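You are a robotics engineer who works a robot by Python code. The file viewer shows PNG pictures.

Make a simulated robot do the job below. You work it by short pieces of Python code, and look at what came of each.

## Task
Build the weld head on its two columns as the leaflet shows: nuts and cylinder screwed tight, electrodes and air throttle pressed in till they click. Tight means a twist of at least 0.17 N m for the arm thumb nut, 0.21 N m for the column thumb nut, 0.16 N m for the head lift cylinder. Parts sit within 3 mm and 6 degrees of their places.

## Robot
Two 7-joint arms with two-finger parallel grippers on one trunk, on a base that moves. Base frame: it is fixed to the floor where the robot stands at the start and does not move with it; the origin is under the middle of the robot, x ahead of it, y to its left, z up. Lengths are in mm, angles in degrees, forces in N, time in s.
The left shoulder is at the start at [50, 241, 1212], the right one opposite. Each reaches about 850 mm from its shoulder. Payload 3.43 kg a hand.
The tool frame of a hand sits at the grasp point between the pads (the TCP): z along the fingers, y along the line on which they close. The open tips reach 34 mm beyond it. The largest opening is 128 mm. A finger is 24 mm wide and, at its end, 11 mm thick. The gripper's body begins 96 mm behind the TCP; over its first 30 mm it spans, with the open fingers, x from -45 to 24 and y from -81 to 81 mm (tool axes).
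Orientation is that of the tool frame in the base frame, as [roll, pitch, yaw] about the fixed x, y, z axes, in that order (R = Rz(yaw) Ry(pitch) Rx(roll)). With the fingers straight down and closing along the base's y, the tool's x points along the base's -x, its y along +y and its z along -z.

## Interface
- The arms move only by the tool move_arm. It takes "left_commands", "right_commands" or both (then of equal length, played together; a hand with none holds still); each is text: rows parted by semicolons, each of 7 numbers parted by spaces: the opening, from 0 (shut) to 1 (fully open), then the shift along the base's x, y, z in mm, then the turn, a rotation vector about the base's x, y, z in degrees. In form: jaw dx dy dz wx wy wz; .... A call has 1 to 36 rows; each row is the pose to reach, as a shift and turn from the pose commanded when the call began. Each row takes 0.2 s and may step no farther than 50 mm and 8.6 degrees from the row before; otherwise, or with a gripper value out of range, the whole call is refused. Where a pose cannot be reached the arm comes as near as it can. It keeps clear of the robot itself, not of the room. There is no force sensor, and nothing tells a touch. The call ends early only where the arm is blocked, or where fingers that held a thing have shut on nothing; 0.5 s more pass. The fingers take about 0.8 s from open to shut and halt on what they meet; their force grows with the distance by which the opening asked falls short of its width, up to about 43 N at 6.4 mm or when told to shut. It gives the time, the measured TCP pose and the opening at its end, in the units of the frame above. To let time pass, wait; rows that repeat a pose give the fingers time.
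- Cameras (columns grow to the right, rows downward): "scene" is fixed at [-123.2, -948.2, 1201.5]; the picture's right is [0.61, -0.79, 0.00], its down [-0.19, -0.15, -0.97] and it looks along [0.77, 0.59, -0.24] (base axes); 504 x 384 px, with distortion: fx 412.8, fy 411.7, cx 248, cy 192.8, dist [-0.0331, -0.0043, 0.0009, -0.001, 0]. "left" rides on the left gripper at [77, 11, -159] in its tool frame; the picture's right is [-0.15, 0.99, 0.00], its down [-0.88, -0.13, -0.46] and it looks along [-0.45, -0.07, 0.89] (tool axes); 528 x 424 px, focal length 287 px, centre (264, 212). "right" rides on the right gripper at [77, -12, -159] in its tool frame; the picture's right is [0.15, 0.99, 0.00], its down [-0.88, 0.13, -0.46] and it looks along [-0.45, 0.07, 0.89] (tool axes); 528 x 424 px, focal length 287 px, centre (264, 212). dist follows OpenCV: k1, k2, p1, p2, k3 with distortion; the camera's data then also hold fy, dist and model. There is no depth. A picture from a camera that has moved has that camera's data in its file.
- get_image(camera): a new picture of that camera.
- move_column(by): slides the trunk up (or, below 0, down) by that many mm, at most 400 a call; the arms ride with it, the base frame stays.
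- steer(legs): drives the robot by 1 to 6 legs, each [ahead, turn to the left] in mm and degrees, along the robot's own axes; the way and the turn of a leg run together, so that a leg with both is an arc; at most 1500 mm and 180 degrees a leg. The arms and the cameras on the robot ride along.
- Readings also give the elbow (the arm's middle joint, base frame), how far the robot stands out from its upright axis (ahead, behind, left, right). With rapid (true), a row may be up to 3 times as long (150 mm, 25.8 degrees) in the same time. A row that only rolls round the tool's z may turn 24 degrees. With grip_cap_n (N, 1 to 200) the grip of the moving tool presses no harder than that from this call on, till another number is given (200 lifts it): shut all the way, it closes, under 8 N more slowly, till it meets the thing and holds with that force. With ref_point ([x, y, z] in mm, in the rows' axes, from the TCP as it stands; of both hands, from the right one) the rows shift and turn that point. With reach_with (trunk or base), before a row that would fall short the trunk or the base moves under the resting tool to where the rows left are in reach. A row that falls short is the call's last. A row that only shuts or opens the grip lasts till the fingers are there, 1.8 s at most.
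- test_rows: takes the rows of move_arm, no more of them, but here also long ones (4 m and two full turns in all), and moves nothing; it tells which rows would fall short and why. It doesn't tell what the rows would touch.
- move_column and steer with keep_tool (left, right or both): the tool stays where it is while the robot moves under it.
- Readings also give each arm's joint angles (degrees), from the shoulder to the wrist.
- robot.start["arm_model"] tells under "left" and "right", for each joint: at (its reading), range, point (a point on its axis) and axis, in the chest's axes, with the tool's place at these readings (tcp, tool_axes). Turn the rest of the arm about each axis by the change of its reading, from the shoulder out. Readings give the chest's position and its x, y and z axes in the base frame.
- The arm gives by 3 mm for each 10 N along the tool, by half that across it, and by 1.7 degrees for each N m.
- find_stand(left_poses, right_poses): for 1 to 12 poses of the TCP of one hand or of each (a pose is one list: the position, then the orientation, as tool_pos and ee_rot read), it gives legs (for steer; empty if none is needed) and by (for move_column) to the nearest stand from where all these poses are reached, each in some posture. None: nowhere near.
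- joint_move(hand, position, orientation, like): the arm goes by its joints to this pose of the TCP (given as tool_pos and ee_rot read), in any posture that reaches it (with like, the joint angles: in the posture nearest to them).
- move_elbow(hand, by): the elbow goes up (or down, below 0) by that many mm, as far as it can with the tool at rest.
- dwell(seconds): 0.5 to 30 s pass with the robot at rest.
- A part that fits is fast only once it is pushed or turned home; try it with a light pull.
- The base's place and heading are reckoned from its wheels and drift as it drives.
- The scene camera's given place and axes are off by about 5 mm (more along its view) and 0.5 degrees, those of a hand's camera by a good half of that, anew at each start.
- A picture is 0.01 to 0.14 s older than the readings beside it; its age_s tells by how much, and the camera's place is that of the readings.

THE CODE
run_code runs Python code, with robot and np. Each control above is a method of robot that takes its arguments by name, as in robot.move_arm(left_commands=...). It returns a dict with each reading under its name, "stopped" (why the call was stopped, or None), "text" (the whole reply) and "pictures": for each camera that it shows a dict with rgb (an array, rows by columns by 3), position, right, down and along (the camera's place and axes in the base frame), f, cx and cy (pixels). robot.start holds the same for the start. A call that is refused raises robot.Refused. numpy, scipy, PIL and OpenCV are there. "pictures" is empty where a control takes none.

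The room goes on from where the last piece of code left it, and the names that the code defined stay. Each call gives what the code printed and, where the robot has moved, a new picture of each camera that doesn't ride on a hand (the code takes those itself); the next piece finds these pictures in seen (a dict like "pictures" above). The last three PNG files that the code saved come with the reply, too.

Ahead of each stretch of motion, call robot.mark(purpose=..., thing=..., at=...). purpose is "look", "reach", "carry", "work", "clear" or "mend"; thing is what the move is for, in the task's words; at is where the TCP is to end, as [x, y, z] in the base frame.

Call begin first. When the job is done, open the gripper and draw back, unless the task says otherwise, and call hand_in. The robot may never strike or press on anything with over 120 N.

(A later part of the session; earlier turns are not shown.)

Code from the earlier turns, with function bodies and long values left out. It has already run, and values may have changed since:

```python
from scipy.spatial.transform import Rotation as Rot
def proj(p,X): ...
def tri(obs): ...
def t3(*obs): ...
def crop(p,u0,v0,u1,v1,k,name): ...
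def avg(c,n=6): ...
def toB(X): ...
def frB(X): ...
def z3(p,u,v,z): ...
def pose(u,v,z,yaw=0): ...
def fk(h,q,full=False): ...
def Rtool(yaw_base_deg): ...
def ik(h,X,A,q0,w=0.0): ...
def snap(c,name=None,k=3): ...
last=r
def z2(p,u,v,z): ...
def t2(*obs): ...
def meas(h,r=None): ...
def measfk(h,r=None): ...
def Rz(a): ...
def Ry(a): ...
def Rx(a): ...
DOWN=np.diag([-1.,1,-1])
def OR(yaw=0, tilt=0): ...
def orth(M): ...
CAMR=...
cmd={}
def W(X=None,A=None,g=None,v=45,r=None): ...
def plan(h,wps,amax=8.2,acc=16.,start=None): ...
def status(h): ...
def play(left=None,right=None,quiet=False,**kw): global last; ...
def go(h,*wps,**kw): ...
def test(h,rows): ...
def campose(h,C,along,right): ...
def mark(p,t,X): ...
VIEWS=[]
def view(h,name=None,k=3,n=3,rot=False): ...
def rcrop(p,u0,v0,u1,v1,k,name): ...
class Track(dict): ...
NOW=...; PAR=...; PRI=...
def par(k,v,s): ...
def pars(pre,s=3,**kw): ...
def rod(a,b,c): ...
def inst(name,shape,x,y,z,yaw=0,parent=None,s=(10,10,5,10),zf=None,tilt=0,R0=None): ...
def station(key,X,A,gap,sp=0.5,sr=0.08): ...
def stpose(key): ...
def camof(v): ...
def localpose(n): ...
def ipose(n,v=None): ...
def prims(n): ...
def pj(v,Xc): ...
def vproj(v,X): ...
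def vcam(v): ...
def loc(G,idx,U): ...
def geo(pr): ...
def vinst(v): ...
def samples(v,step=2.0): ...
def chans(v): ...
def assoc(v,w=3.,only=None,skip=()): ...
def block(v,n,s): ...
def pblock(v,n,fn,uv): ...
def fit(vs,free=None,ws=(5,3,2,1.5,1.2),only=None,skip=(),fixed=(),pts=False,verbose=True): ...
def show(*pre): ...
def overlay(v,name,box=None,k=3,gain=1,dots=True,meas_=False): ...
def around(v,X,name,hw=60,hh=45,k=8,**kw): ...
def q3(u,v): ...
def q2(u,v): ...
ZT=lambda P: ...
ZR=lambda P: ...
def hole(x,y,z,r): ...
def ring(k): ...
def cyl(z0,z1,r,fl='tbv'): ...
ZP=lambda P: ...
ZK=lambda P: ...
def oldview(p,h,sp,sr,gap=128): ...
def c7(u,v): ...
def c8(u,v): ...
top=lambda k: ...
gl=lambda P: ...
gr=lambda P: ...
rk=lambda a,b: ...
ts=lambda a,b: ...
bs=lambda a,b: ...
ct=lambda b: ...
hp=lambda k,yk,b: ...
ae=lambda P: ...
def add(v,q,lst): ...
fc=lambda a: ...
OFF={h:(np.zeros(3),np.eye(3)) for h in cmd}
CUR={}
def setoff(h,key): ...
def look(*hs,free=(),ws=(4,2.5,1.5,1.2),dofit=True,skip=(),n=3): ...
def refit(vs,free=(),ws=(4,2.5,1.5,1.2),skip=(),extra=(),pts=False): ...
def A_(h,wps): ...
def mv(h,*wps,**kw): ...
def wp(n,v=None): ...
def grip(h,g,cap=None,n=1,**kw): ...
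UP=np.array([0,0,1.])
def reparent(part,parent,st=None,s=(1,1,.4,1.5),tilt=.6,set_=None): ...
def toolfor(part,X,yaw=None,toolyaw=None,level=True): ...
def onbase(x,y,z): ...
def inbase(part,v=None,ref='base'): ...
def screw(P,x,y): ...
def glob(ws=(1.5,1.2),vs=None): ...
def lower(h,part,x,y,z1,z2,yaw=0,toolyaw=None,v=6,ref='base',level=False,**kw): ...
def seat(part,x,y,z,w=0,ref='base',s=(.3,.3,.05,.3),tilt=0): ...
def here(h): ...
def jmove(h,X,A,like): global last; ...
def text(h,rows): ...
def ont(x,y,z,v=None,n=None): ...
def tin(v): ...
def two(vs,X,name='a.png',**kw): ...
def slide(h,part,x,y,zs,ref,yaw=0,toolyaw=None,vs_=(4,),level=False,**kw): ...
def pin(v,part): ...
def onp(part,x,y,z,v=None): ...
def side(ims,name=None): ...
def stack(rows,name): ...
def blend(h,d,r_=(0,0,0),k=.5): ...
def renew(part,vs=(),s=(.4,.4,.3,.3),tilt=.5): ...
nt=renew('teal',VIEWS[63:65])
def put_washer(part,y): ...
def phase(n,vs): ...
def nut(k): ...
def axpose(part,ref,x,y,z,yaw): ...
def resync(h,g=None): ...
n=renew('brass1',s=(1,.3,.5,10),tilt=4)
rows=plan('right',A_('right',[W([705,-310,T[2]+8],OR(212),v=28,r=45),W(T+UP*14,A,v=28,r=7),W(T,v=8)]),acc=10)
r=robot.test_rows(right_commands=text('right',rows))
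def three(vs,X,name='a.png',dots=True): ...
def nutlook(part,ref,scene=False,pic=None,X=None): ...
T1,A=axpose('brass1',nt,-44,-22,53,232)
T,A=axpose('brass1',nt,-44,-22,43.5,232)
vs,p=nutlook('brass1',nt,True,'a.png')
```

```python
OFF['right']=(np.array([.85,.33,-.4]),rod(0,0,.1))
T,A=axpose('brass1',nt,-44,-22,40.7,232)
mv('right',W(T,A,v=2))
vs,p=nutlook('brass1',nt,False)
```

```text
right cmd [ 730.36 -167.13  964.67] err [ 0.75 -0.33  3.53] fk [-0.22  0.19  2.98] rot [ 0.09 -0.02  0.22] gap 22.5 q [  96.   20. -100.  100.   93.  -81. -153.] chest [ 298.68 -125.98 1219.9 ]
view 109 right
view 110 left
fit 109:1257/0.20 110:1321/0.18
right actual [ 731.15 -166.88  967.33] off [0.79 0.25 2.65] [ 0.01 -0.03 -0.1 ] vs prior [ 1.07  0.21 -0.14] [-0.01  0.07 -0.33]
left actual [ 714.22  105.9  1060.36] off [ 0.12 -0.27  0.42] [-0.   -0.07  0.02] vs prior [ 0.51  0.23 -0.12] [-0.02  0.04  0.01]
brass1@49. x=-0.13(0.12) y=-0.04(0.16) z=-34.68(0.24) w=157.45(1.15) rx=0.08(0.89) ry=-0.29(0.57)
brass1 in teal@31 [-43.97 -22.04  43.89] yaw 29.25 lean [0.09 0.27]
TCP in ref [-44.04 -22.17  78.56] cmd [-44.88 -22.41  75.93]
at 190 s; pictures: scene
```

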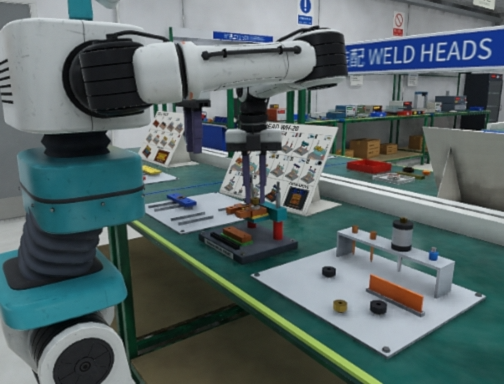

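```python
def roll(h,deg,dz=0,g=None,step=16,quiet=True,**kw):
    # deg>0: clockwise seen from above; dz along the tool, >0 down
    c=cmd[h]; g=c['g'] if g is None else g; rows=[]; sg=np.sign(deg); tot=abs(deg)
    ramp=[4,8] if tot>30 else []
    mid=tot-2*sum(ramp); st=step if tot>30 else 5; k=int(np.ceil(mid/st)); inc=ramp+[mid/k]*k+ramp[::-1]; a=np.cumsum(inc)
    for i,x in enumerate(a): rows.append((c['X']+c['A'][:,2]*dz*min(1,(i+1)/min(2,len(a))),c['A']@Rz(sg*x),g))
    return play(**{h:rows},quiet=quiet,**kw)
def twist(h='right'):
    c=cmd[h]; o=[Rot.from_matrix(c['A'].T@A).as_rotvec(degrees=True)[2] for A in (meas(h)[1],measfk(h)[1],stpose(CUR[h])[0])]
    print('twist lag (read, fk, seen)',-np.array(o),'gap',last[h+'_finger_gap'],'j7',last[h+'_joint angles'][6])
mark('work','arm thumb nut',here('right')-UP*4)
roll('right',110,dz=-1.0)
vs,p=nutlook('brass1',nt,True,'a.png'); twist()
```

```text
view 111 right
view 112 left
fit 111:963/0.22 112:1325/0.17 113:708/0.14
right actual [ 731.08 -166.69  966.77] off [0.74 0.44 1.09] [ 0.04 -0.06  0.54] vs prior [0.97 0.1  0.48] [-0.04 -0.05  0.42]
left actual [ 714.33  105.93 1060.27] off [ 0.22 -0.24  0.33] [-0.01 -0.06  0.01] vs prior [0.11 0.04 0.94] [-0.03  0.02 -0.03]
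brass1@50. x=-0.09(0.13) y=-0.05(0.15) z=-34.50(0.13) w=157.93(1.45) rx=0.04(0.79) ry=-0.22(0.70)
brass1 in teal@31 [-43.99 -21.99  43.5 ] yaw -79.63 lean [ 0.09 -0.21]
TCP in ref [-44.12 -21.97  78.  ] cmd [-44.88 -22.41  76.93]
twist lag (read, fk, seen) [0.13 0.06 0.54] gap 22.5 j7 -43.3
at 192 s; pictures: scene, a.png
```

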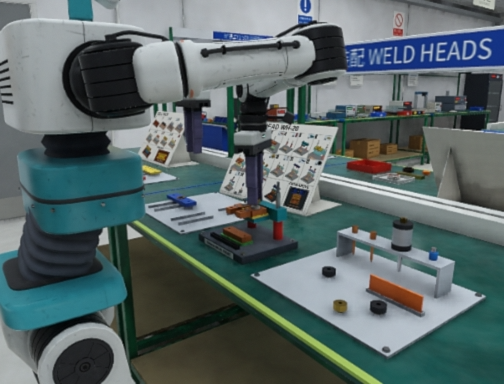

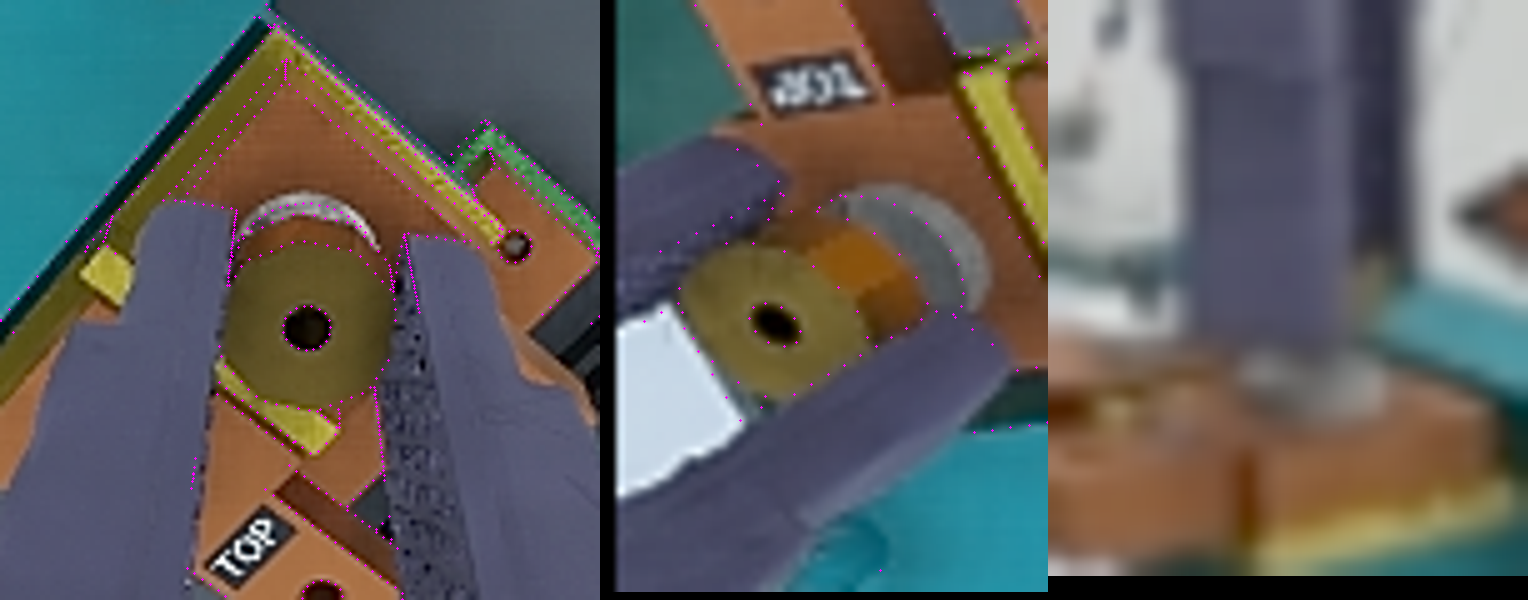

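```python
src_look=None
_station=station
def station(key,X,A,gap,sp=0.5,sr=0.08):
    _station(key,X,A,gap,sp,sr)
    if key.startswith('t'): PRI[key+'.rz']=(0,.4)
roll('right',206,dz=1.0,step=20)
vs,p=nutlook('brass1',nt,True,'a.png'); twist()
```

```text
view 114 right
view 115 left
fit 114:1162/0.26 115:1325/0.18 116:707/0.14
right actual [ 731.25 -166.71  966.11] off [0.89 0.42 1.43] [-0.23 -0.08  0.49] vs prior [0.07 0.55 0.43] [-0.01  0.1   0.53]
left actual [ 714.39  105.86 1060.35] off [ 0.28 -0.31  0.41] [-0.   -0.05  0.02] vs prior [0.14 0.01 0.94] [-0.03  0.04 -0.02]
brass1@51. x=-0.10(0.13) y=0.04(0.14) z=-34.54(0.20) w=156.45(1.17) rx=0.29(0.74) ry=0.44(0.50)
brass1 in teal@31 [-43.88 -22.02  42.8 ] yaw 72.85 lean [-0.32 -0.25]
TCP in ref [-43.96 -22.    77.34] cmd [-44.88 -22.41  75.93]
twist lag (read, fk, seen) [ 0.03 -0.02  0.5 ] gap 22.5 j7 162.1
at 195 s; pictures: scene, a.png
```

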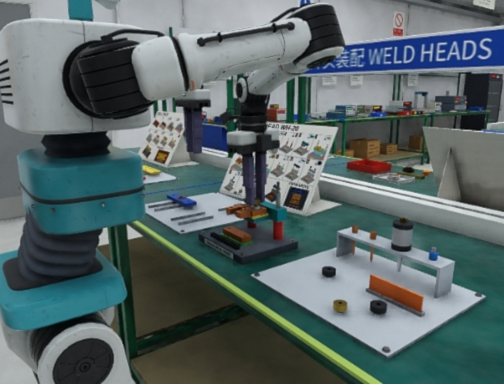

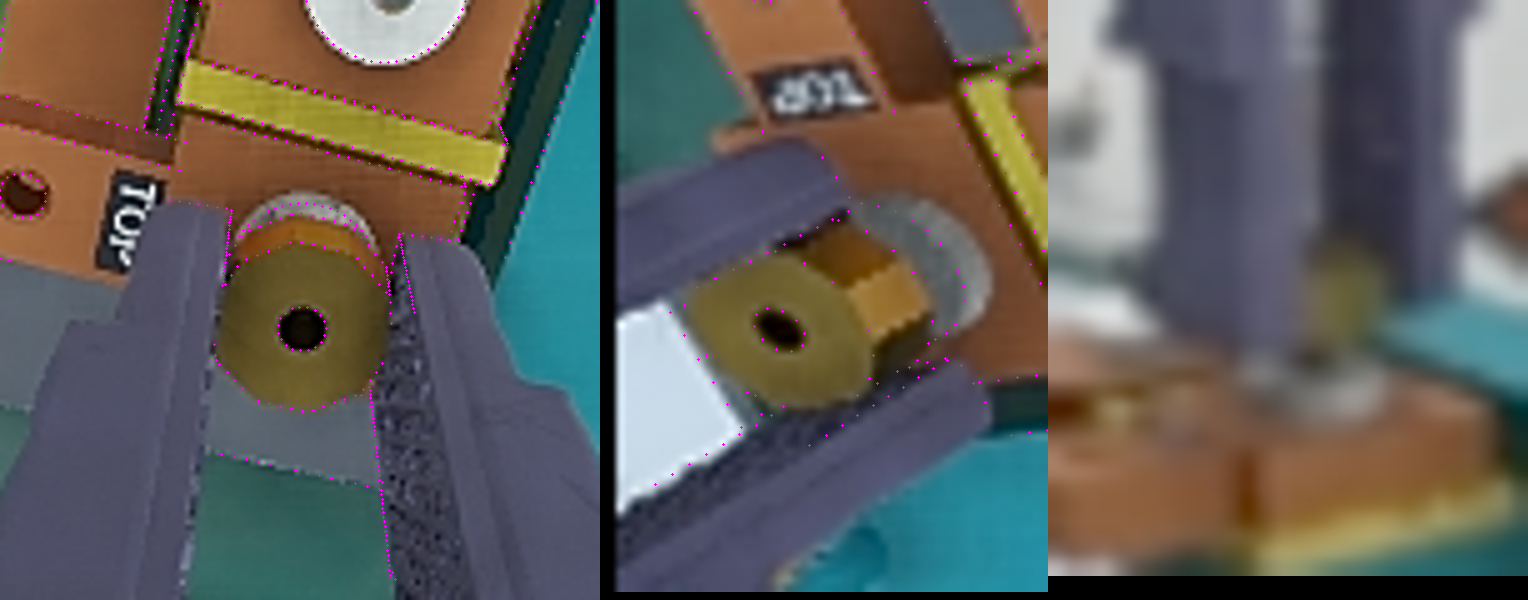

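```python
def regrip(part,ref,back,gopen,cap,dz=0):
    grip('right',gopen,quiet=True); nn=reparent(part,ref,s=(.3,.3,.5,5),tilt=1)
    roll('right',-back,step=23,dz=dz)
    grip('right',0,cap=cap,quiet=True)
    vs=look('right','left',free=[nn+'.']); inbase(part,ref=ref); twist()
    reparent(part,'right'); return vs
def stroke(deg,pitch,step=20):
    c=cmd['right']; ramp=[4,10]; mid=deg-28; k=int(np.ceil(mid/step)); a=np.cumsum(ramp+[mid/k]*k+ramp[::-1])
    return play(right=[(c['X']+c['A'][:,2]*pitch*x/360,c['A']@Rz(x),c['g']) for x in a],quiet=True)
regrip('brass1',nt,324,32,15)
stroke(324,1.25); vs,p=nutlook('brass1',nt); twist()
if 41.3<p[2]<42.2:
    regrip('brass1',nt,324,32,15)
    stroke(324,1.25); vs,p=nutlook('brass1',nt,True,'a.png'); twist()
```

```text
brass1@52 [-43.88 -22.02  42.8 ] 72.85
view 117 right
view 118 left
fit 117:1131/0.20 118:1326/0.19
right actual [ 731.2  -167.03  964.11] off [ 0.84  0.1  -0.56] [-0.05  0.05  0.19] vs prior [0.81 0.08 0.7 ] [-0.    0.01 -0.03]
left actual [ 714.68  106.02 1060.17] off [ 0.57 -0.15  0.23] [-0.02 -0.02  0.02] vs prior [0.27 0.38 1.06] [ 0.01 -0.01  0.03]
brass1@52. x=-43.94(0.13) y=-22.03(0.12) z=42.88(0.21) w=72.99(1.29) rx=-0.09(0.46) ry=0.05(0.70)
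brass1 in teal@31 [-43.94 -22.03  42.88] yaw 72.99 lean [0.05 0.09]
twist lag (read, fk, seen) [0.23 0.23 0.2 ] gap 23.5 j7 -161.2
brass1@53 [ -0.35  -0.03 -32.47] -167.11
view 119 right
view 120 left
fit 119:1232/0.24 120:1324/0.18
right actual [ 731.44 -166.83  963.11] off [ 1.06  0.3  -0.44] [-0.11  0.13  0.39] vs prior [0.44 0.38 0.43] [0.09 0.13 0.43]
left actual [ 714.5   105.96 1060.29] off [ 0.39 -0.21  0.35] [-0.01 -0.04  0.02] vs prior [0.24 0.36 1.07] [0.01 0.01 0.03]
brass1@54. x=-0.15(0.13) y=-0.15(0.11) z=-32.34(0.20) w=-158.69(1.16) rx=-0.27(0.60) ry=-0.24(0.51)
brass1 in teal@31 [-44.07 -22.05  42.  ] yaw 117.61 lean [0.37 0.38]
TCP in ref [-43.84 -22.11  74.34] cmd [-44.88 -22.41  74.8 ]
twist lag (read, fk, seen) [ 0.04 -0.06  0.39] gap 22.5 j7 162.2
brass1@55 [-44.07 -22.05  42.  ] 117.61
view 121 right
view 122 left
fit 121:1153/0.18 122:1330/0.18
right actual [ 731.04 -167.25  962.76] off [ 0.66 -0.12 -0.79] [-0.15  0.    0.17] vs prior [0.66 0.39 0.35] [-0.04  0.05 -0.  ]
left actual [ 714.64  106.01 1060.18] off [ 0.53 -0.16  0.23] [-0.01 -0.03  0.01] vs prior [0.19 0.16 0.74] [-0.02 -0.    0.03]
brass1@55. x=-44.02(0.12) y=-21.97(0.14) z=41.92(0.22) w=117.39(1.26) rx=-0.11(0.51) ry=-0.17(0.67)
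brass1 in teal@31 [-44.02 -21.97  41.92] yaw 117.39 lean [-0.17  0.11]
twist lag (read, fk, seen) [0.23 0.2  0.17] gap 23.5 j7 -161.1
brass1@56 [ -0.67  -0.13 -32.07] -122.68
view 123 right
view 124 left
fit 123:1241/0.24 124:1318/0.18 125:709/0.14
right actual [ 731.47 -166.64  961.84] off [ 1.07  0.49 -0.59] [-0.1   0.2   0.23] vs prior [0.72 0.44 0.3 ] [-0.01  0.08  0.22]
left actual [ 714.63  105.98 1060.23] off [ 0.52 -0.19  0.29] [-0.01 -0.03  0.02] vs prior [0.18 0.13 0.79] [-0.02 -0.    0.03]
brass1@57. x=-0.18(0.17) y=-0.07(0.16) z=-31.75(0.22) w=-113.62(1.33) rx=0.22(0.83) ry=0.55(0.62)
brass1 in teal@31 [-44.02 -21.81  41.31] yaw 162.51 lean [ 0.04 -0.47]
TCP in ref [-43.83 -21.93  73.07] cmd [-44.88 -22.41  73.68]
twist lag (read, fk, seen) [ 0.03 -0.02  0.24] gap 22.6 j7 162.0
at 216 s; pictures: scene, a.png
```

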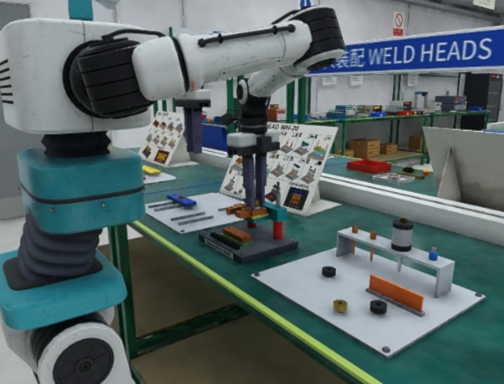

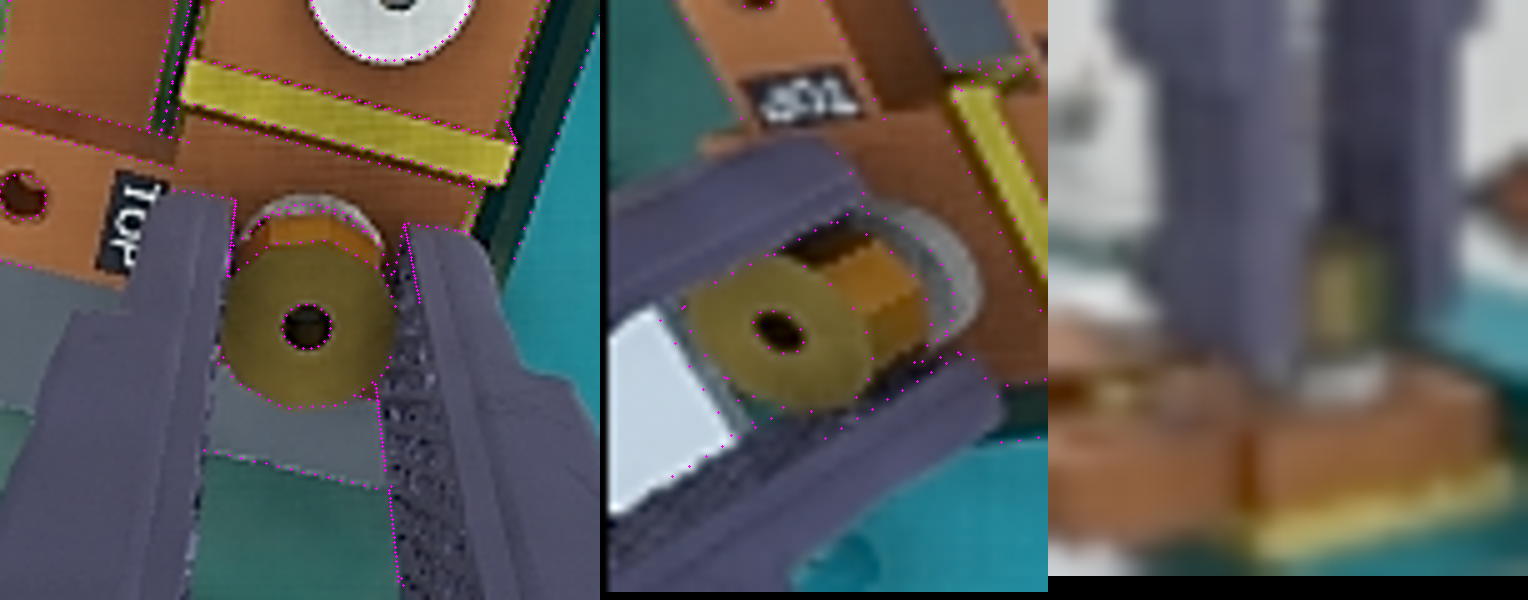

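```python
regrip('brass1',nt,324,32,15,dz=-.4)
stroke(324,1.0); vs,p=nutlook('brass1',nt); twist()
regrip('brass1',nt,324,32,20)
stroke(140,1.0,step=14); vs,p=nutlook('brass1',nt,True,'a.png'); twist()
```

```text
brass1@58 [-44.02 -21.81  41.31] 162.51
view 126 right
view 127 left
fit 126:1152/0.18 127:1324/0.18
right actual [ 731.37 -166.81  962.13] off [ 0.97  0.32 -0.69] [0.04 0.04 0.16] vs prior [0.87 0.42 0.59] [0.05 0.   0.02]
left actual [ 714.68  106.01 1060.17] off [ 0.57 -0.16  0.23] [-0.02 -0.02  0.01] vs prior [-0.04  0.03  0.84] [-0.02  0.01 -0.  ]
brass1@58. x=-43.94(0.11) y=-21.99(0.14) z=41.11(0.20) w=166.77(1.09) rx=0.13(0.49) ry=0.11(0.57)
brass1 in teal@31 [-43.94 -21.99  41.11] yaw 166.77 lean [ 0.11 -0.13]
twist lag (read, fk, seen) [0.23 0.14 0.16] gap 23.7 j7 -161.2
brass1@59 [ -0.08  -0.03 -32.26] -73.28
view 128 right
view 129 left
fit 128:1239/0.24 129:1316/0.18
right actual [ 731.42 -166.68  961.27] off [ 1.    0.45 -0.65] [-0.17  0.07  0.03] vs prior [0.46 0.42 0.6 ] [0.   0.13 0.14]
left actual [ 714.86  105.89 1060.24] off [ 0.75 -0.28  0.3 ] [-0.02 -0.01  0.01] vs prior [-0.09  0.03  1.08] [-0.02  0.01 -0.01]
brass1@60. x=0.07(0.15) y=0.10(0.12) z=-32.34(0.20) w=-67.74(1.24) rx=0.68(0.64) ry=0.12(0.54)
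brass1 in teal@31 [-43.83 -22.12  40.16] yaw -151.80 lean [-0.59 -0.02]
TCP in ref [-43.89 -21.96  72.5 ] cmd [-44.88 -22.41  73.18]
twist lag (read, fk, seen) [-0.06 -0.13  0.03] gap 22.6 j7 162.4
brass1@61 [-43.83 -22.12  40.16] -151.8
view 130 right
view 131 left
fit 130:1098/0.19 131:1321/0.19
right actual [ 731.19 -167.02  961.09] off [ 0.77  0.11 -0.84] [-0.1  -0.09  0.12] vs prior [0.69 0.36 0.56] [ 0.01  0.03 -0.02]
left actual [ 714.69  106.01 1060.18] off [ 0.58 -0.16  0.24] [-0.02 -0.02  0.02] vs prior [0.24 0.16 0.92] [-0.02  0.    0.03]
brass1@61. x=-43.94(0.12) y=-22.14(0.13) z=40.19(0.22) w=-151.14(1.16) rx=-0.28(0.48) ry=-0.18(0.61)
brass1 in teal@31 [-43.94 -22.14  40.19] yaw -151.14 lean [-0.18  0.28]
twist lag (read, fk, seen) [0.12 0.22 0.13] gap 23.3 j7 -161.0
brass1@62 [ -0.26   0.02 -32.13] -31.16
view 132 right
view 133 left
fit 132:899/0.24 133:1314/0.18 134:707/0.14
right actual [ 731.26 -166.28  960.77] off [ 0.84  0.85 -0.76] [0.09 0.01 0.4 ] vs prior [ 0.23 -0.58 -0.57] [0.04 0.05 0.24]
left actual [ 714.72  106.11 1060.1 ] off [ 0.61 -0.07  0.16] [-0.02  0.    0.01] vs prior [-0.32 -0.46  0.19] [0.04 0.   0.02]
brass1@63. x=-0.42(0.12) y=0.00(0.11) z=-32.13(0.12) w=-24.99(1.19) rx=0.05(0.62) ry=-0.55(0.56)
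brass1 in teal@31 [-43.99 -21.92  39.88] yaw 75.30 lean [ 0.16 -0.62]
TCP in ref [-44.06 -21.57  72.01] cmd [-44.88 -22.41  72.79]
twist lag (read, fk, seen) [0.23 0.09 0.4 ] gap 22.8 j7 -21.2
at 234 s; pictures: scene, a.png
```

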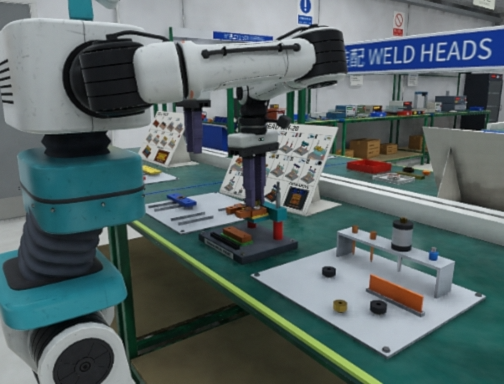

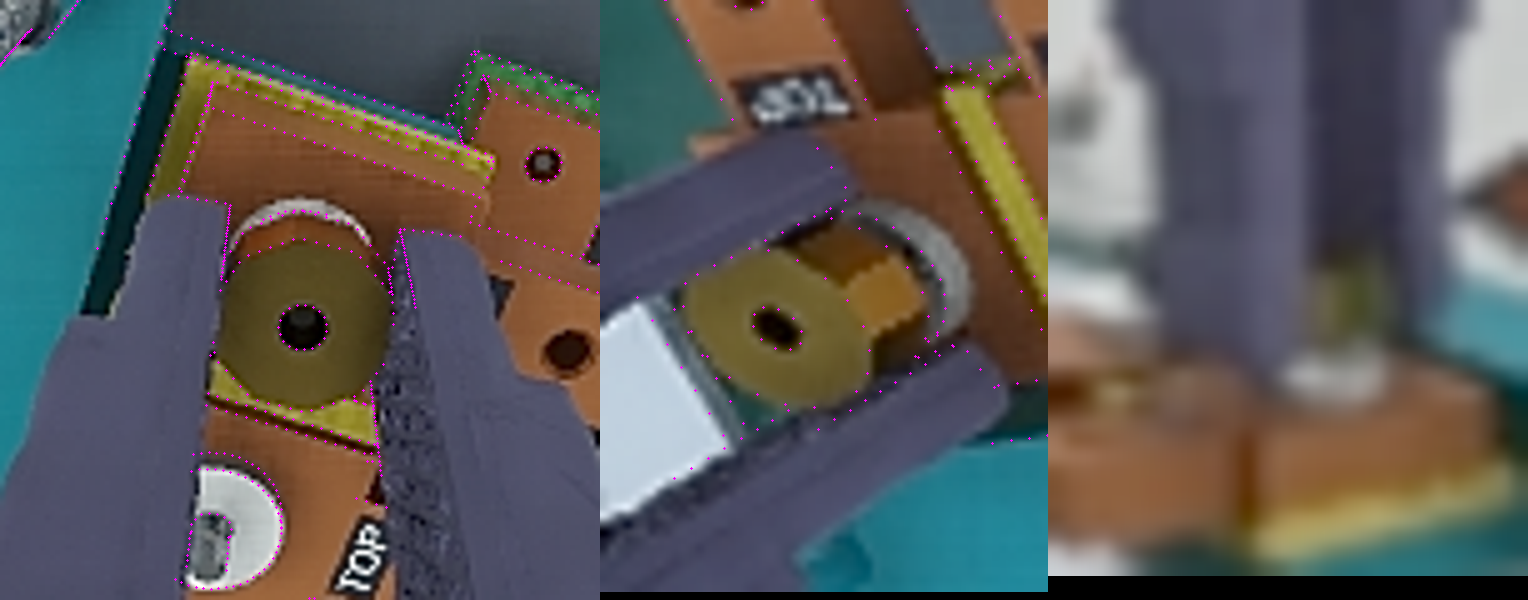

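```python
def nutyaw(part,vs):
    n=NOW[part]; w0=PRI[n+'.w'][0]; out=[]; keep={k:PAR[k] for k in PAR if k.startswith(n+'.')}
    for d in (0,9,18,27):
        for k in keep: PAR[k]=keep[k]
        par(n+'.w',w0+d,20); fit(vs[:2],free=[n+'.w'],only=[part],ws=(1.5,1.2,1.2,1.2),verbose=False)
        c=0
        for v in vs[:2]:
            s=v['as']
            if len(s['idx']): c+=np.sum(s['w']*np.exp(-.5*(block(v,n,s)/.25)**2))
        out.append((c,PAR[n+'.w']))
    c,w=max(out); par(n+'.w',w,10); print('slip since last (mod 36): %.1f'%((w-w0+6)%36-6))
stroke(50,1.0,step=12); vs,p=nutlook('brass1',nt); twist(); nutyaw('brass1',vs)
```

```text
view 135 right
view 136 left
fit 135:1141/0.23 136:1324/0.18
right actual [ 731.56 -166.34  960.7 ] off [ 1.14  0.79 -0.69] [-0.05 -0.09  1.11] vs prior [ 0.12 -0.69 -0.65] [-0.02  0.05  0.98]
left actual [ 714.86  106.27 1060.06] off [0.75 0.1  0.12] [-0.04 -0.    0.01] vs prior [-0.52 -0.6  -0.02] [ 0.01  0.02 -0.  ]
brass1@64. x=-0.41(0.12) y=0.12(0.12) z=-32.13(0.17) w=-23.69(1.08) rx=0.80(0.75) ry=-0.37(0.61)
brass1 in teal@31 [-44.06 -21.89  39.81] yaw 27.32 lean [ 0.3  -0.76]
TCP in ref [-43.76 -21.63  71.93] cmd [-44.88 -22.41  72.65]
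twist lag (read, fk, seen) [0.12 0.19 1.11] gap 22.8 j7 28.7
slip since last (mod 36): 1.4
at 236 s; pictures: scene
```

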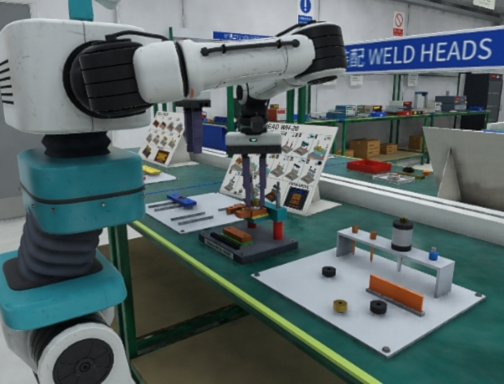

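```python
def tw(v):
    c=v['cmd']; Ac=orth(np.c_[v['raw']['right'],v['raw']['down'],v['raw']['along']])@CAMR[v['h']].T
    return -np.array([Rot.from_matrix(c['A'].T@A).as_rotvec(degrees=True)[2] for A in (v['meas'][1],v['fk'][1],Ac,stpose(v['st'][v['h']])[0])])
for v in VIEWS[100:]:
    if v['h']=='right': print(v['id'],tw(v),round(v['noise'],2),v['q'][6])
print(last['text'])
vs,p=nutlook('brass1',nt); print(tw(vs[0]),vs[0]['noise']); nutyaw('brass1',vs)
overlay(vs[0],'a.png',gain=1.3)
```

```text
100 [0.22 0.11 0.25 0.2 ] 6.17 -153.4
103 [0.42 0.42 0.31 0.35] 1.7 -153.4
106 [-0.18 -0.04 -0.09 -0.07] 3.18 -152.8
109 [ 0.22  0.27  0.22 -0.1 ] 2.07 -153.3
111 [0.13 0.06 0.14 0.54] 2.47 -43.3
114 [ 0.03 -0.02 -0.1   0.5 ] 2.62 162.1
117 [0.23 0.23 0.23 0.2 ] 5.05 -161.2
119 [ 0.04 -0.06 -0.08  0.39] 3.18 162.2
121 [0.23 0.2  0.08 0.17] 1.79 -161.1
123 [ 0.03 -0.02  0.03  0.24] 6.02 162.0
126 [0.23 0.14 0.05 0.16] 5.01 -161.2
128 [-0.06 -0.13 -0.13  0.03] 1.99 162.4
130 [0.12 0.22 0.11 0.13] 1.88 -161.0
132 [0.23 0.09 0.14 0.4 ] 4.23 -21.2
135 [0.12 0.19 0.1  1.11] 2.65 28.7
time: 235.8
left_tool_pos: [715.4, -106.8, 1061.1]
left_ee_rot: [-179.8, 0.0, 162.9]
left_finger_gap: 30.4
left_joint angles: [110.3, 52.4, -100.2, 112.0, 103.5, -90.9, 58.1]
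left_elbow: [617.1, 180.7, 1287.1]
right_tool_pos: [651.2, -373.0, 961.6]
right_ee_rot: [-178.9, 0.8, -146.9]
right_finger_gap: 22.8
right_joint angles: [98.5, 19.6, -104.0, 99.4, 94.9, -77.6, 28.7]
right_elbow: [488.1, -621.4, 1257.6]
right joints allow a turn about the tool's z of: [140.0, -200.0]
trunk travel left (down, up): [-390.0, 11.0]
robot x, y, heading: [249.8, -206.6, -16.5]
stands out: [494.0, 280.0, 540.0, 387.0]
chest position: [251.1, -207.1, 1219.1]
chest axes: [[0.9584, -0.2854, -0.0002], [0.2854, 0.9584, -0.0003], [0.0003, 0.0002, 1.0]]
view 137 right
view 138 left
fit 137:1143/0.23 138:1327/0.19
right actual [ 731.57 -166.34  960.7 ] off [ 1.14  0.79 -0.7 ] [-0.05 -0.09  1.11] vs prior [ 0.12 -0.69 -0.66] [-0.02  0.05  0.98]
left actual [ 714.85  106.26 1060.06] off [0.75 0.09 0.11] [-0.04 -0.    0.01] vs prior [-0.52 -0.6  -0.02] [ 0.01  0.02 -0.  ]
brass1@65. x=-0.37(0.12) y=0.13(0.12) z=-32.22(0.17) w=-23.88(1.11) rx=0.68(0.75) ry=-0.27(0.62)
brass1 in teal@31 [-44.03 -21.86  39.7 ] yaw 27.13 lean [ 0.27 -0.61]
TCP in ref [-43.75 -21.63  71.93] cmd [-44.88 -22.41  72.65]
[0.12 0.19 0.1  1.11] 1.4361923679501285
slip since last (mod 36): 0.9
at 236 s; pictures: a.png
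```

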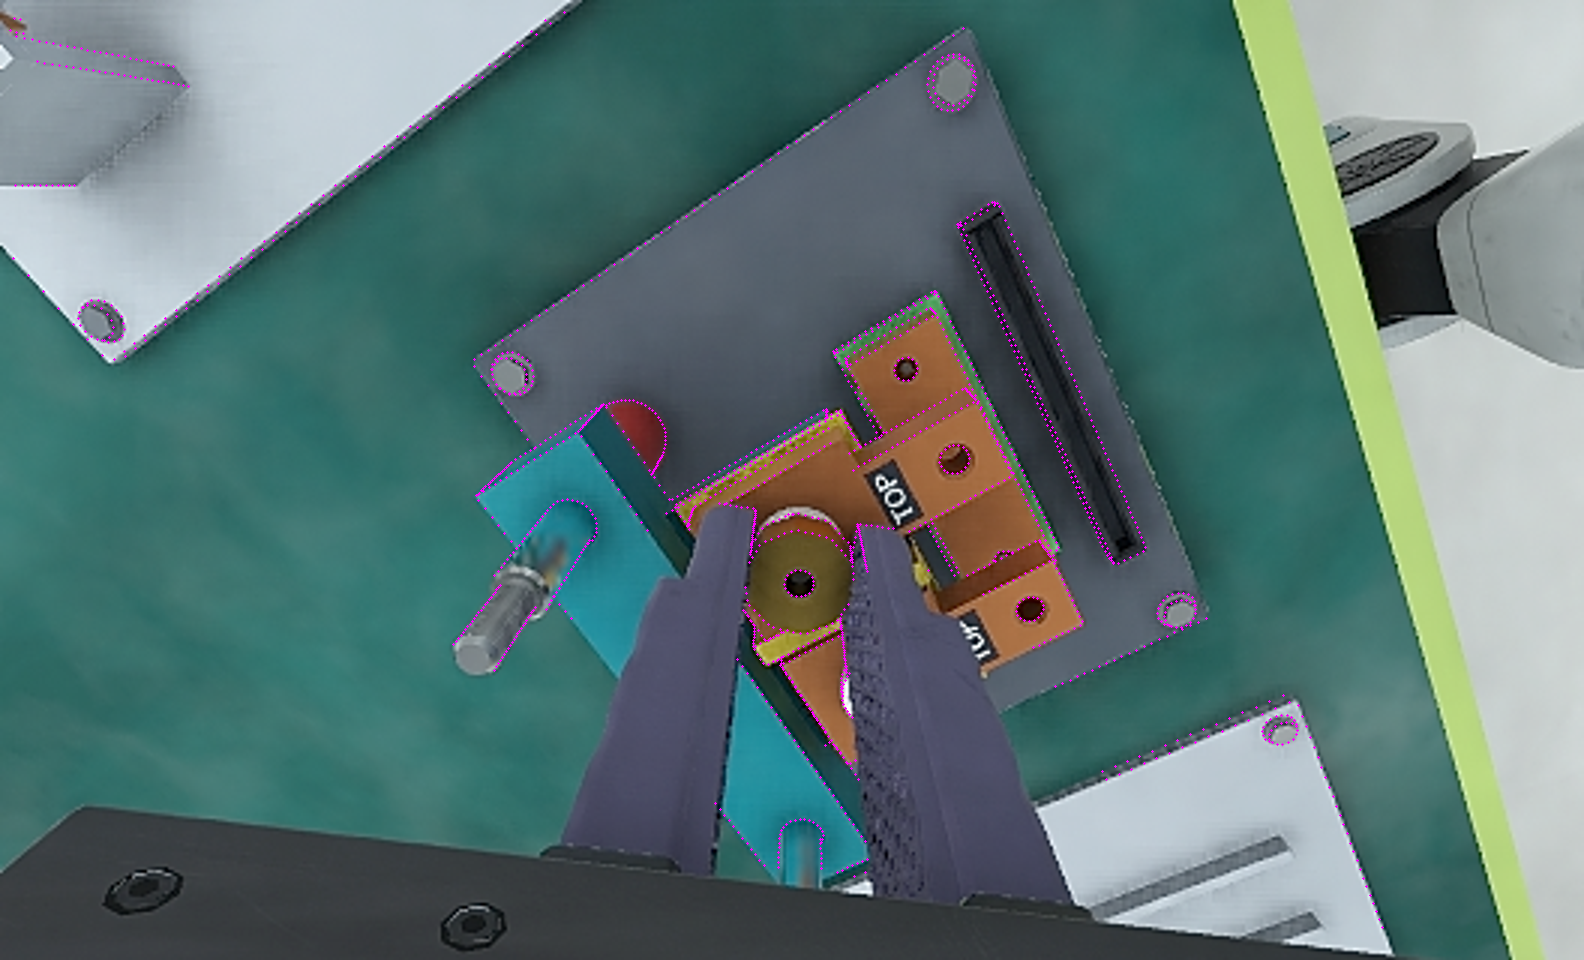

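```python
stroke2=lambda d: roll('right',d)
stroke2(24); vs,p=nutlook('brass1',nt); print(tw(vs[0]),last['right_finger_gap']); nutyaw('brass1',vs)
```

```text
view 139 right
view 140 left
fit 139:1154/0.22 140:1330/0.18
right actual [ 731.15 -166.73  960.7 ] off [ 0.72  0.4  -0.7 ] [-0.12 -0.27  0.81] vs prior [-0.44 -0.44 -0.41] [-0.08 -0.01  0.51]
left actual [ 715.02  105.95 1060.06] off [ 0.91 -0.22  0.11] [-0.02  0.01  0.01] vs prior [-0.23 -0.6   0.04] [-0.02  0.02  0.02]
brass1@66. x=0.01(0.15) y=0.14(0.15) z=-32.10(0.22) w=-19.66(1.26) rx=1.06(0.82) ry=0.11(0.68)
brass1 in teal@31 [-44.08 -21.94  39.84] yaw 7.05 lean [ 0.3 -0.8]
TCP in ref [-44.17 -22.01  71.94] cmd [-44.88 -22.41  72.65]
[0.32 0.28 0.3  0.81] 22.8
slip since last (mod 36): 3.1
at 237 s; pictures: scene
```

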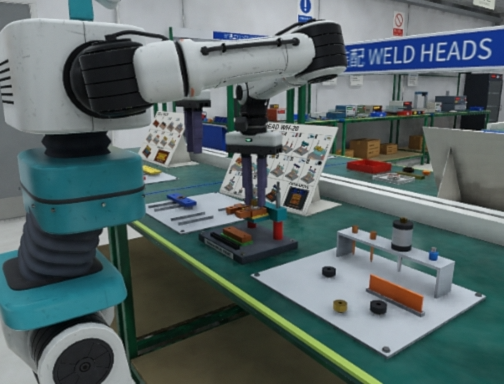

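```python
def nutyaw(part,vs):
    n=NOW[part]; w0=PRI[n+'.w'][0]; out=[]; keep={k:PAR[k] for k in PAR if k.startswith(n+'.')}
    for d in (0,9,18,27):
        for k in keep: PAR[k]=keep[k]
        par(n+'.w',w0+d,20); fit(vs[:2],free=[n+'.w'],only=[part],ws=(1.5,1.2,1.2,1.2),verbose=False)
        c=0
        for v in vs[:2]:
            s=v['as']
            if len(s['idx']): c+=np.sum(s['w']*np.exp(-.5*(block(v,n,s)/.25)**2))
        out.append((c,PAR[n+'.w']))
    c,w=max(out); par(n+'.w',w,10); sl=(w-w0+6)%36-6; print('slip since last (mod 36): %.1f'%sl); return sl
import io, contextlib
def q_(f,*a,**k):
    with contextlib.redirect_stdout(io.StringIO()): return f(*a,**k)
def tstep(part,ref,d=24):
    roll('right',d); vs,p=q_(nutlook,part,ref); print(p,tw(vs[0]),last['right_finger_gap'],last['right_joint angles'][6],end=' '); return nutyaw(part,vs),vs
ims=[]
for i in range(4):
    sl,vs=tstep('brass1',nt); ims.append(around(vs[0],onp('brass1',0,0,8),None,30,28,6,gain=1.5,dots=False))
    if sl>12: break
side(ims,'a.png')
```

```text
[-44.56 -22.08  39.81] [0.33 0.36 0.26 0.36] 24.0 76.6 slip since last (mod 36): 19.5
at 239 s; pictures: scene, a.png
```

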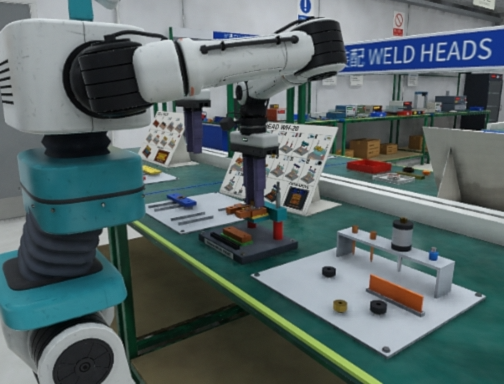

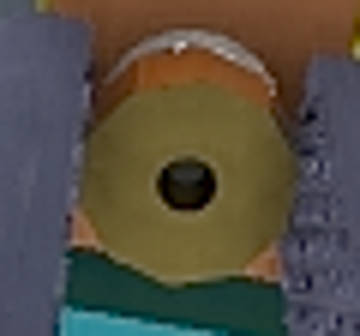

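```python
grip('right',0,cap=35,quiet=True); print(last['right_finger_gap'])
for i in range(2): sl,vs=tstep('brass1',nt); inbase('brass1',ref=nt)
```

```text
23.7
[-44.06 -21.69  39.61] [0.43 0.54 0.52 1.13] 22.5 100.1 slip since last (mod 36): 18.4
brass1 in teal@31 [-44.06 -21.69  39.61] yaw -2.74 lean [ 0.63 -1.27]
[-43.76 -21.82  39.65] [0.74 0.75 0.64 1.1 ] 23.5 124.1 slip since last (mod 36): 13.3
brass1 in teal@31 [-43.76 -21.82  39.65] yaw -13.46 lean [-1.07 -0.98]
at 242 s; pictures: scene
```

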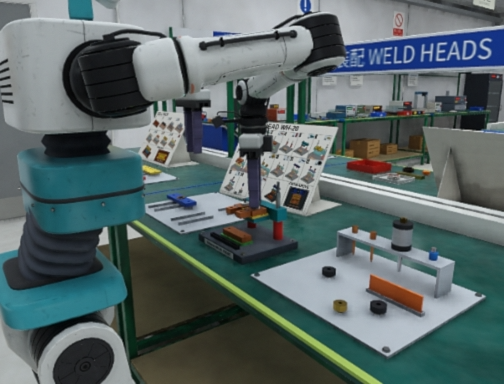

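```python
def yawof(h): 
    M=cmd[h]['A']@DOWN; return np.degrees(np.arctan2(M[1,0],M[0,0]))
mark('clear','arm thumb nut',here('right')+UP*45)
grip('right',34,quiet=True); nb1=reparent('brass1',nt,s=(.3,.3,.5,5),tilt=1)
t,w=wp('brass2@t'); T=t+UP*32.5; yw=w+108; y0=yawof('right'); print(y0)
X0=here('right'); OFF['right']=(np.array([.7,.2,-.9]),rod(0.05,.1,0))
mark('reach','arm thumb nut',T)
mv('right',W(X0+[-3,0,40],v=25,r=18),W([690,-310,990],OR((y0+yw)/2),r=50),W(T+UP*50,OR(yw),g=35,r=22),W(T,v=12))
nt=renew('teal')
vs=look('right','left',free=['brass2@t.',nb1+'.',nt+'.']); print(T)
assert np.linalg.norm(here('right')-T)<1.6
grip('right',0,cap=15)
n=reparent('brass2','right',set_={'y':0},s=(1,.3,.5,5),tilt=3)
v=look('right',free=[n+'.']); side([around(v,onp('brass2',0,0,5),None,40,30,8,gain=1.5),around(vs[1],ont(-50,0,35),None,44,30,8)],'a.png')
```

```text
brass1@70 [-43.76 -21.82  39.65] -13.46
-46.03595908198683
right cmd [ 656.11 -516.61  863.75] err [ 1.    0.16 -1.35] fk [ 2.11  1.51 -0.23] rot [0.09 0.01 0.13] gap 34.2 q [  92.   80. -116.  115.   80.  -68.  -77.] chest [ 301.27 -124.87 1220.5 ]
view 147 right
view 148 left
fit 147:525/0.19 148:1380/0.18
right actual [ 656.32 -516.07  863.5 ] off [ 0.21  0.54 -0.26] [0.15 0.01 0.04] vs prior [-0.79 -0.46  0.28] [ 0.03  0.02 -0.02]
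left actual [ 714.62  106.03 1060.12] off [ 0.52 -0.14  0.18] [-0.01 -0.04  0.01] vs prior [-0.98 -0.38 -0.17] [ 0.   -0.01 -0.02]
brass2@t. x=656.86(0.05) y=-516.26(0.06) w=6.00(0.77)
brass1@70. x=-43.92(0.15) y=-21.96(0.25) z=39.95(0.27) w=-11.71(2.28) rx=-0.01(0.68) ry=-0.13(0.65)
teal@71. x=55.32(0.12) y=0.13(0.20) z=49.88(0.21) w=0.04(0.07) rx=0.07(0.09) ry=-1.41(0.12)
[ 656.81 -516.41  862.85]
right cmd [ 656.11 -516.61  863.75] err [ 1.1   0.19 -1.35] fk [ 2.01  1.49 -0.23] rot [0.09 0.01 0.13] gap 24.0 q [  92.   80. -116.  115.   80.  -68.  -77.] chest [ 301.18 -124.9  1220.5 ]
brass2@72 [ -0.43  -0.33 -33.15] -108.51
view 149 right
fit 149:489/0.19
right actual [ 656.47 -516.12  862.75] off [ 0.37  0.49 -1.  ] [ 0.15 -0.01  0.05] vs prior [-0.63 -0.5  -0.46] [ 0.03  0.02 -0.  ]
brass2@72. x=-0.17(0.18) y=-0.16(0.09) z=-32.66(0.36) w=-108.15(0.84) rx=-0.44(0.58) ry=-0.44(0.51)
at 250 s; pictures: scene, a.png
```

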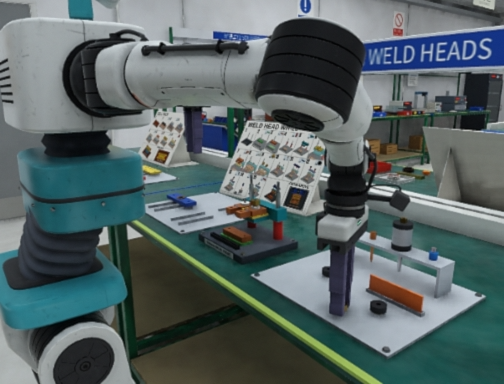

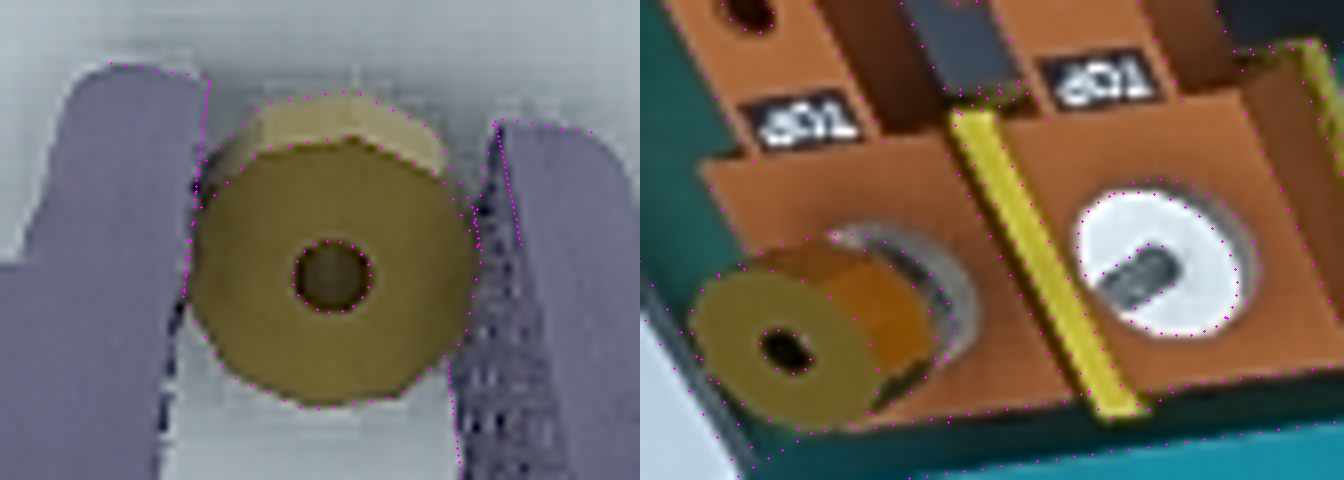

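```python
Y0=241
T,A=axpose('brass2',nt,-44,22,56,Y0); X0=here('right')
mark('carry','arm thumb nut',T-UP*12)
OFF['right']=(np.array([.7,.3,-.5]),rod(0,0,.1))
rows=plan('right',A_('right',[W(X0+UP*32,v=20,r=15),W([690,-370,915],OR(170),r=50),W([715,-250,T[2]+18],OR(215),v=38,r=40),W(T+UP*18,A,v=30,r=8),W(T,v=8)]),acc=10)
r=robot.test_rows(right_commands=text('right',rows)); print(len(rows),r['text']); assert 'every row' in r['text']
play(right=rows)
vs,p=nutlook('brass2',nt,True,'a.png')
```

```text
25 every row is in reach
STOPPED time: 253.6
left_tool_pos: [715.1, -107.3, 1061.7]
left_ee_rot: [-179.9, 0.1, 162.9]
left_finger_gap: 30.4
left_joint angles: [110.2, 52.4, -100.0, 112.0, 103.5, -91.0, 58.1]
left_elbow: [620.5, 179.6, 1287.4]
right_tool_pos: [595.6, -474.5, 973.0]
right_ee_rot: [179.8, 0.2, 6.2]
right_finger_gap: 1.1
right_joint angles: [102.4, 40.8, -106.3, 113.7, 95.4, -79.1, -131.8]
right_elbow: [408.4, -703.0, 1267.6]
right joints allow a turn about the tool's z of: [310.0, -40.0]
trunk travel left (down, up): [-390.0, 11.0]
robot x, y, heading: [249.8, -206.6, -16.5]
stands out: [498.0, 280.0, 539.0, 495.0]
chest position: [250.0, -207.7, 1218.8]
chest axes: [[0.9584, -0.2855, 0.0001], [0.2855, 0.9584, 0.0003], [-0.0002, -0.0002, 1.0]]
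stopped in row 16 (right hand): the held thing left the tool; the commanded pose is now the measured one
right cmd [ 730.01 -123.4   977.73] err [ -21.71 -156.23   -4.73] fk [ -21.86 -156.85   -3.39] rot [  0.11   1.39 -37.8 ] gap 1.1 q [ 102.   41. -106.  114.   95.  -79. -132.] chest [ 299.8  -125.53 1218.8 ]
Traceback (most recent call last):
  File "code86", line 8, in <module>
    play(right=rows)
    ~~~~^^^^^^^^^^^^
  File "code11", line 64, in play
    raise RuntimeError('stopped')
RuntimeError: stopped
at 254 s; pictures: scene
```

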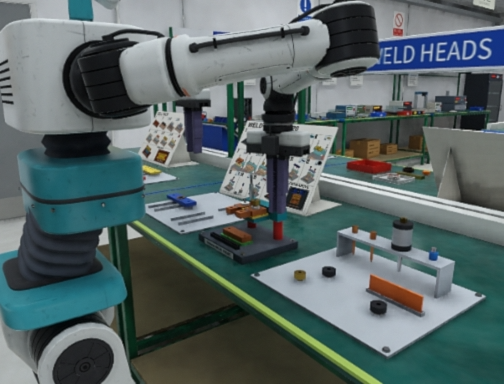

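```python
resync('right',1); resync('left',30)
held=NOW.pop('brass2')
vs=look('right','left','scene')
overlay(vs[0],'a.png',k=2); overlay(vs[2],'b.png',(260,240,360,310),9,dots=False)
```

```text
view 150 right
view 151 left
fit 150:1406/0.23 151:1387/0.18 152:661/0.15
right actual [ 708.14 -280.55  974.05] off [ 0.34 -0.31  0.16] [ 0.01  0.06 -0.03] vs prior [ 0.26 -0.17 -0.07] [-0.01  0.06 -0.03]
left actual [ 714.64  105.81 1060.79] off [ 0.01 -0.2   0.11] [ 0.   -0.02 -0.  ] vs prior [-0.17 -0.2   0.27] [-0.02 -0.02  0.02]
at 254 s; pictures: a.png, b.png
```

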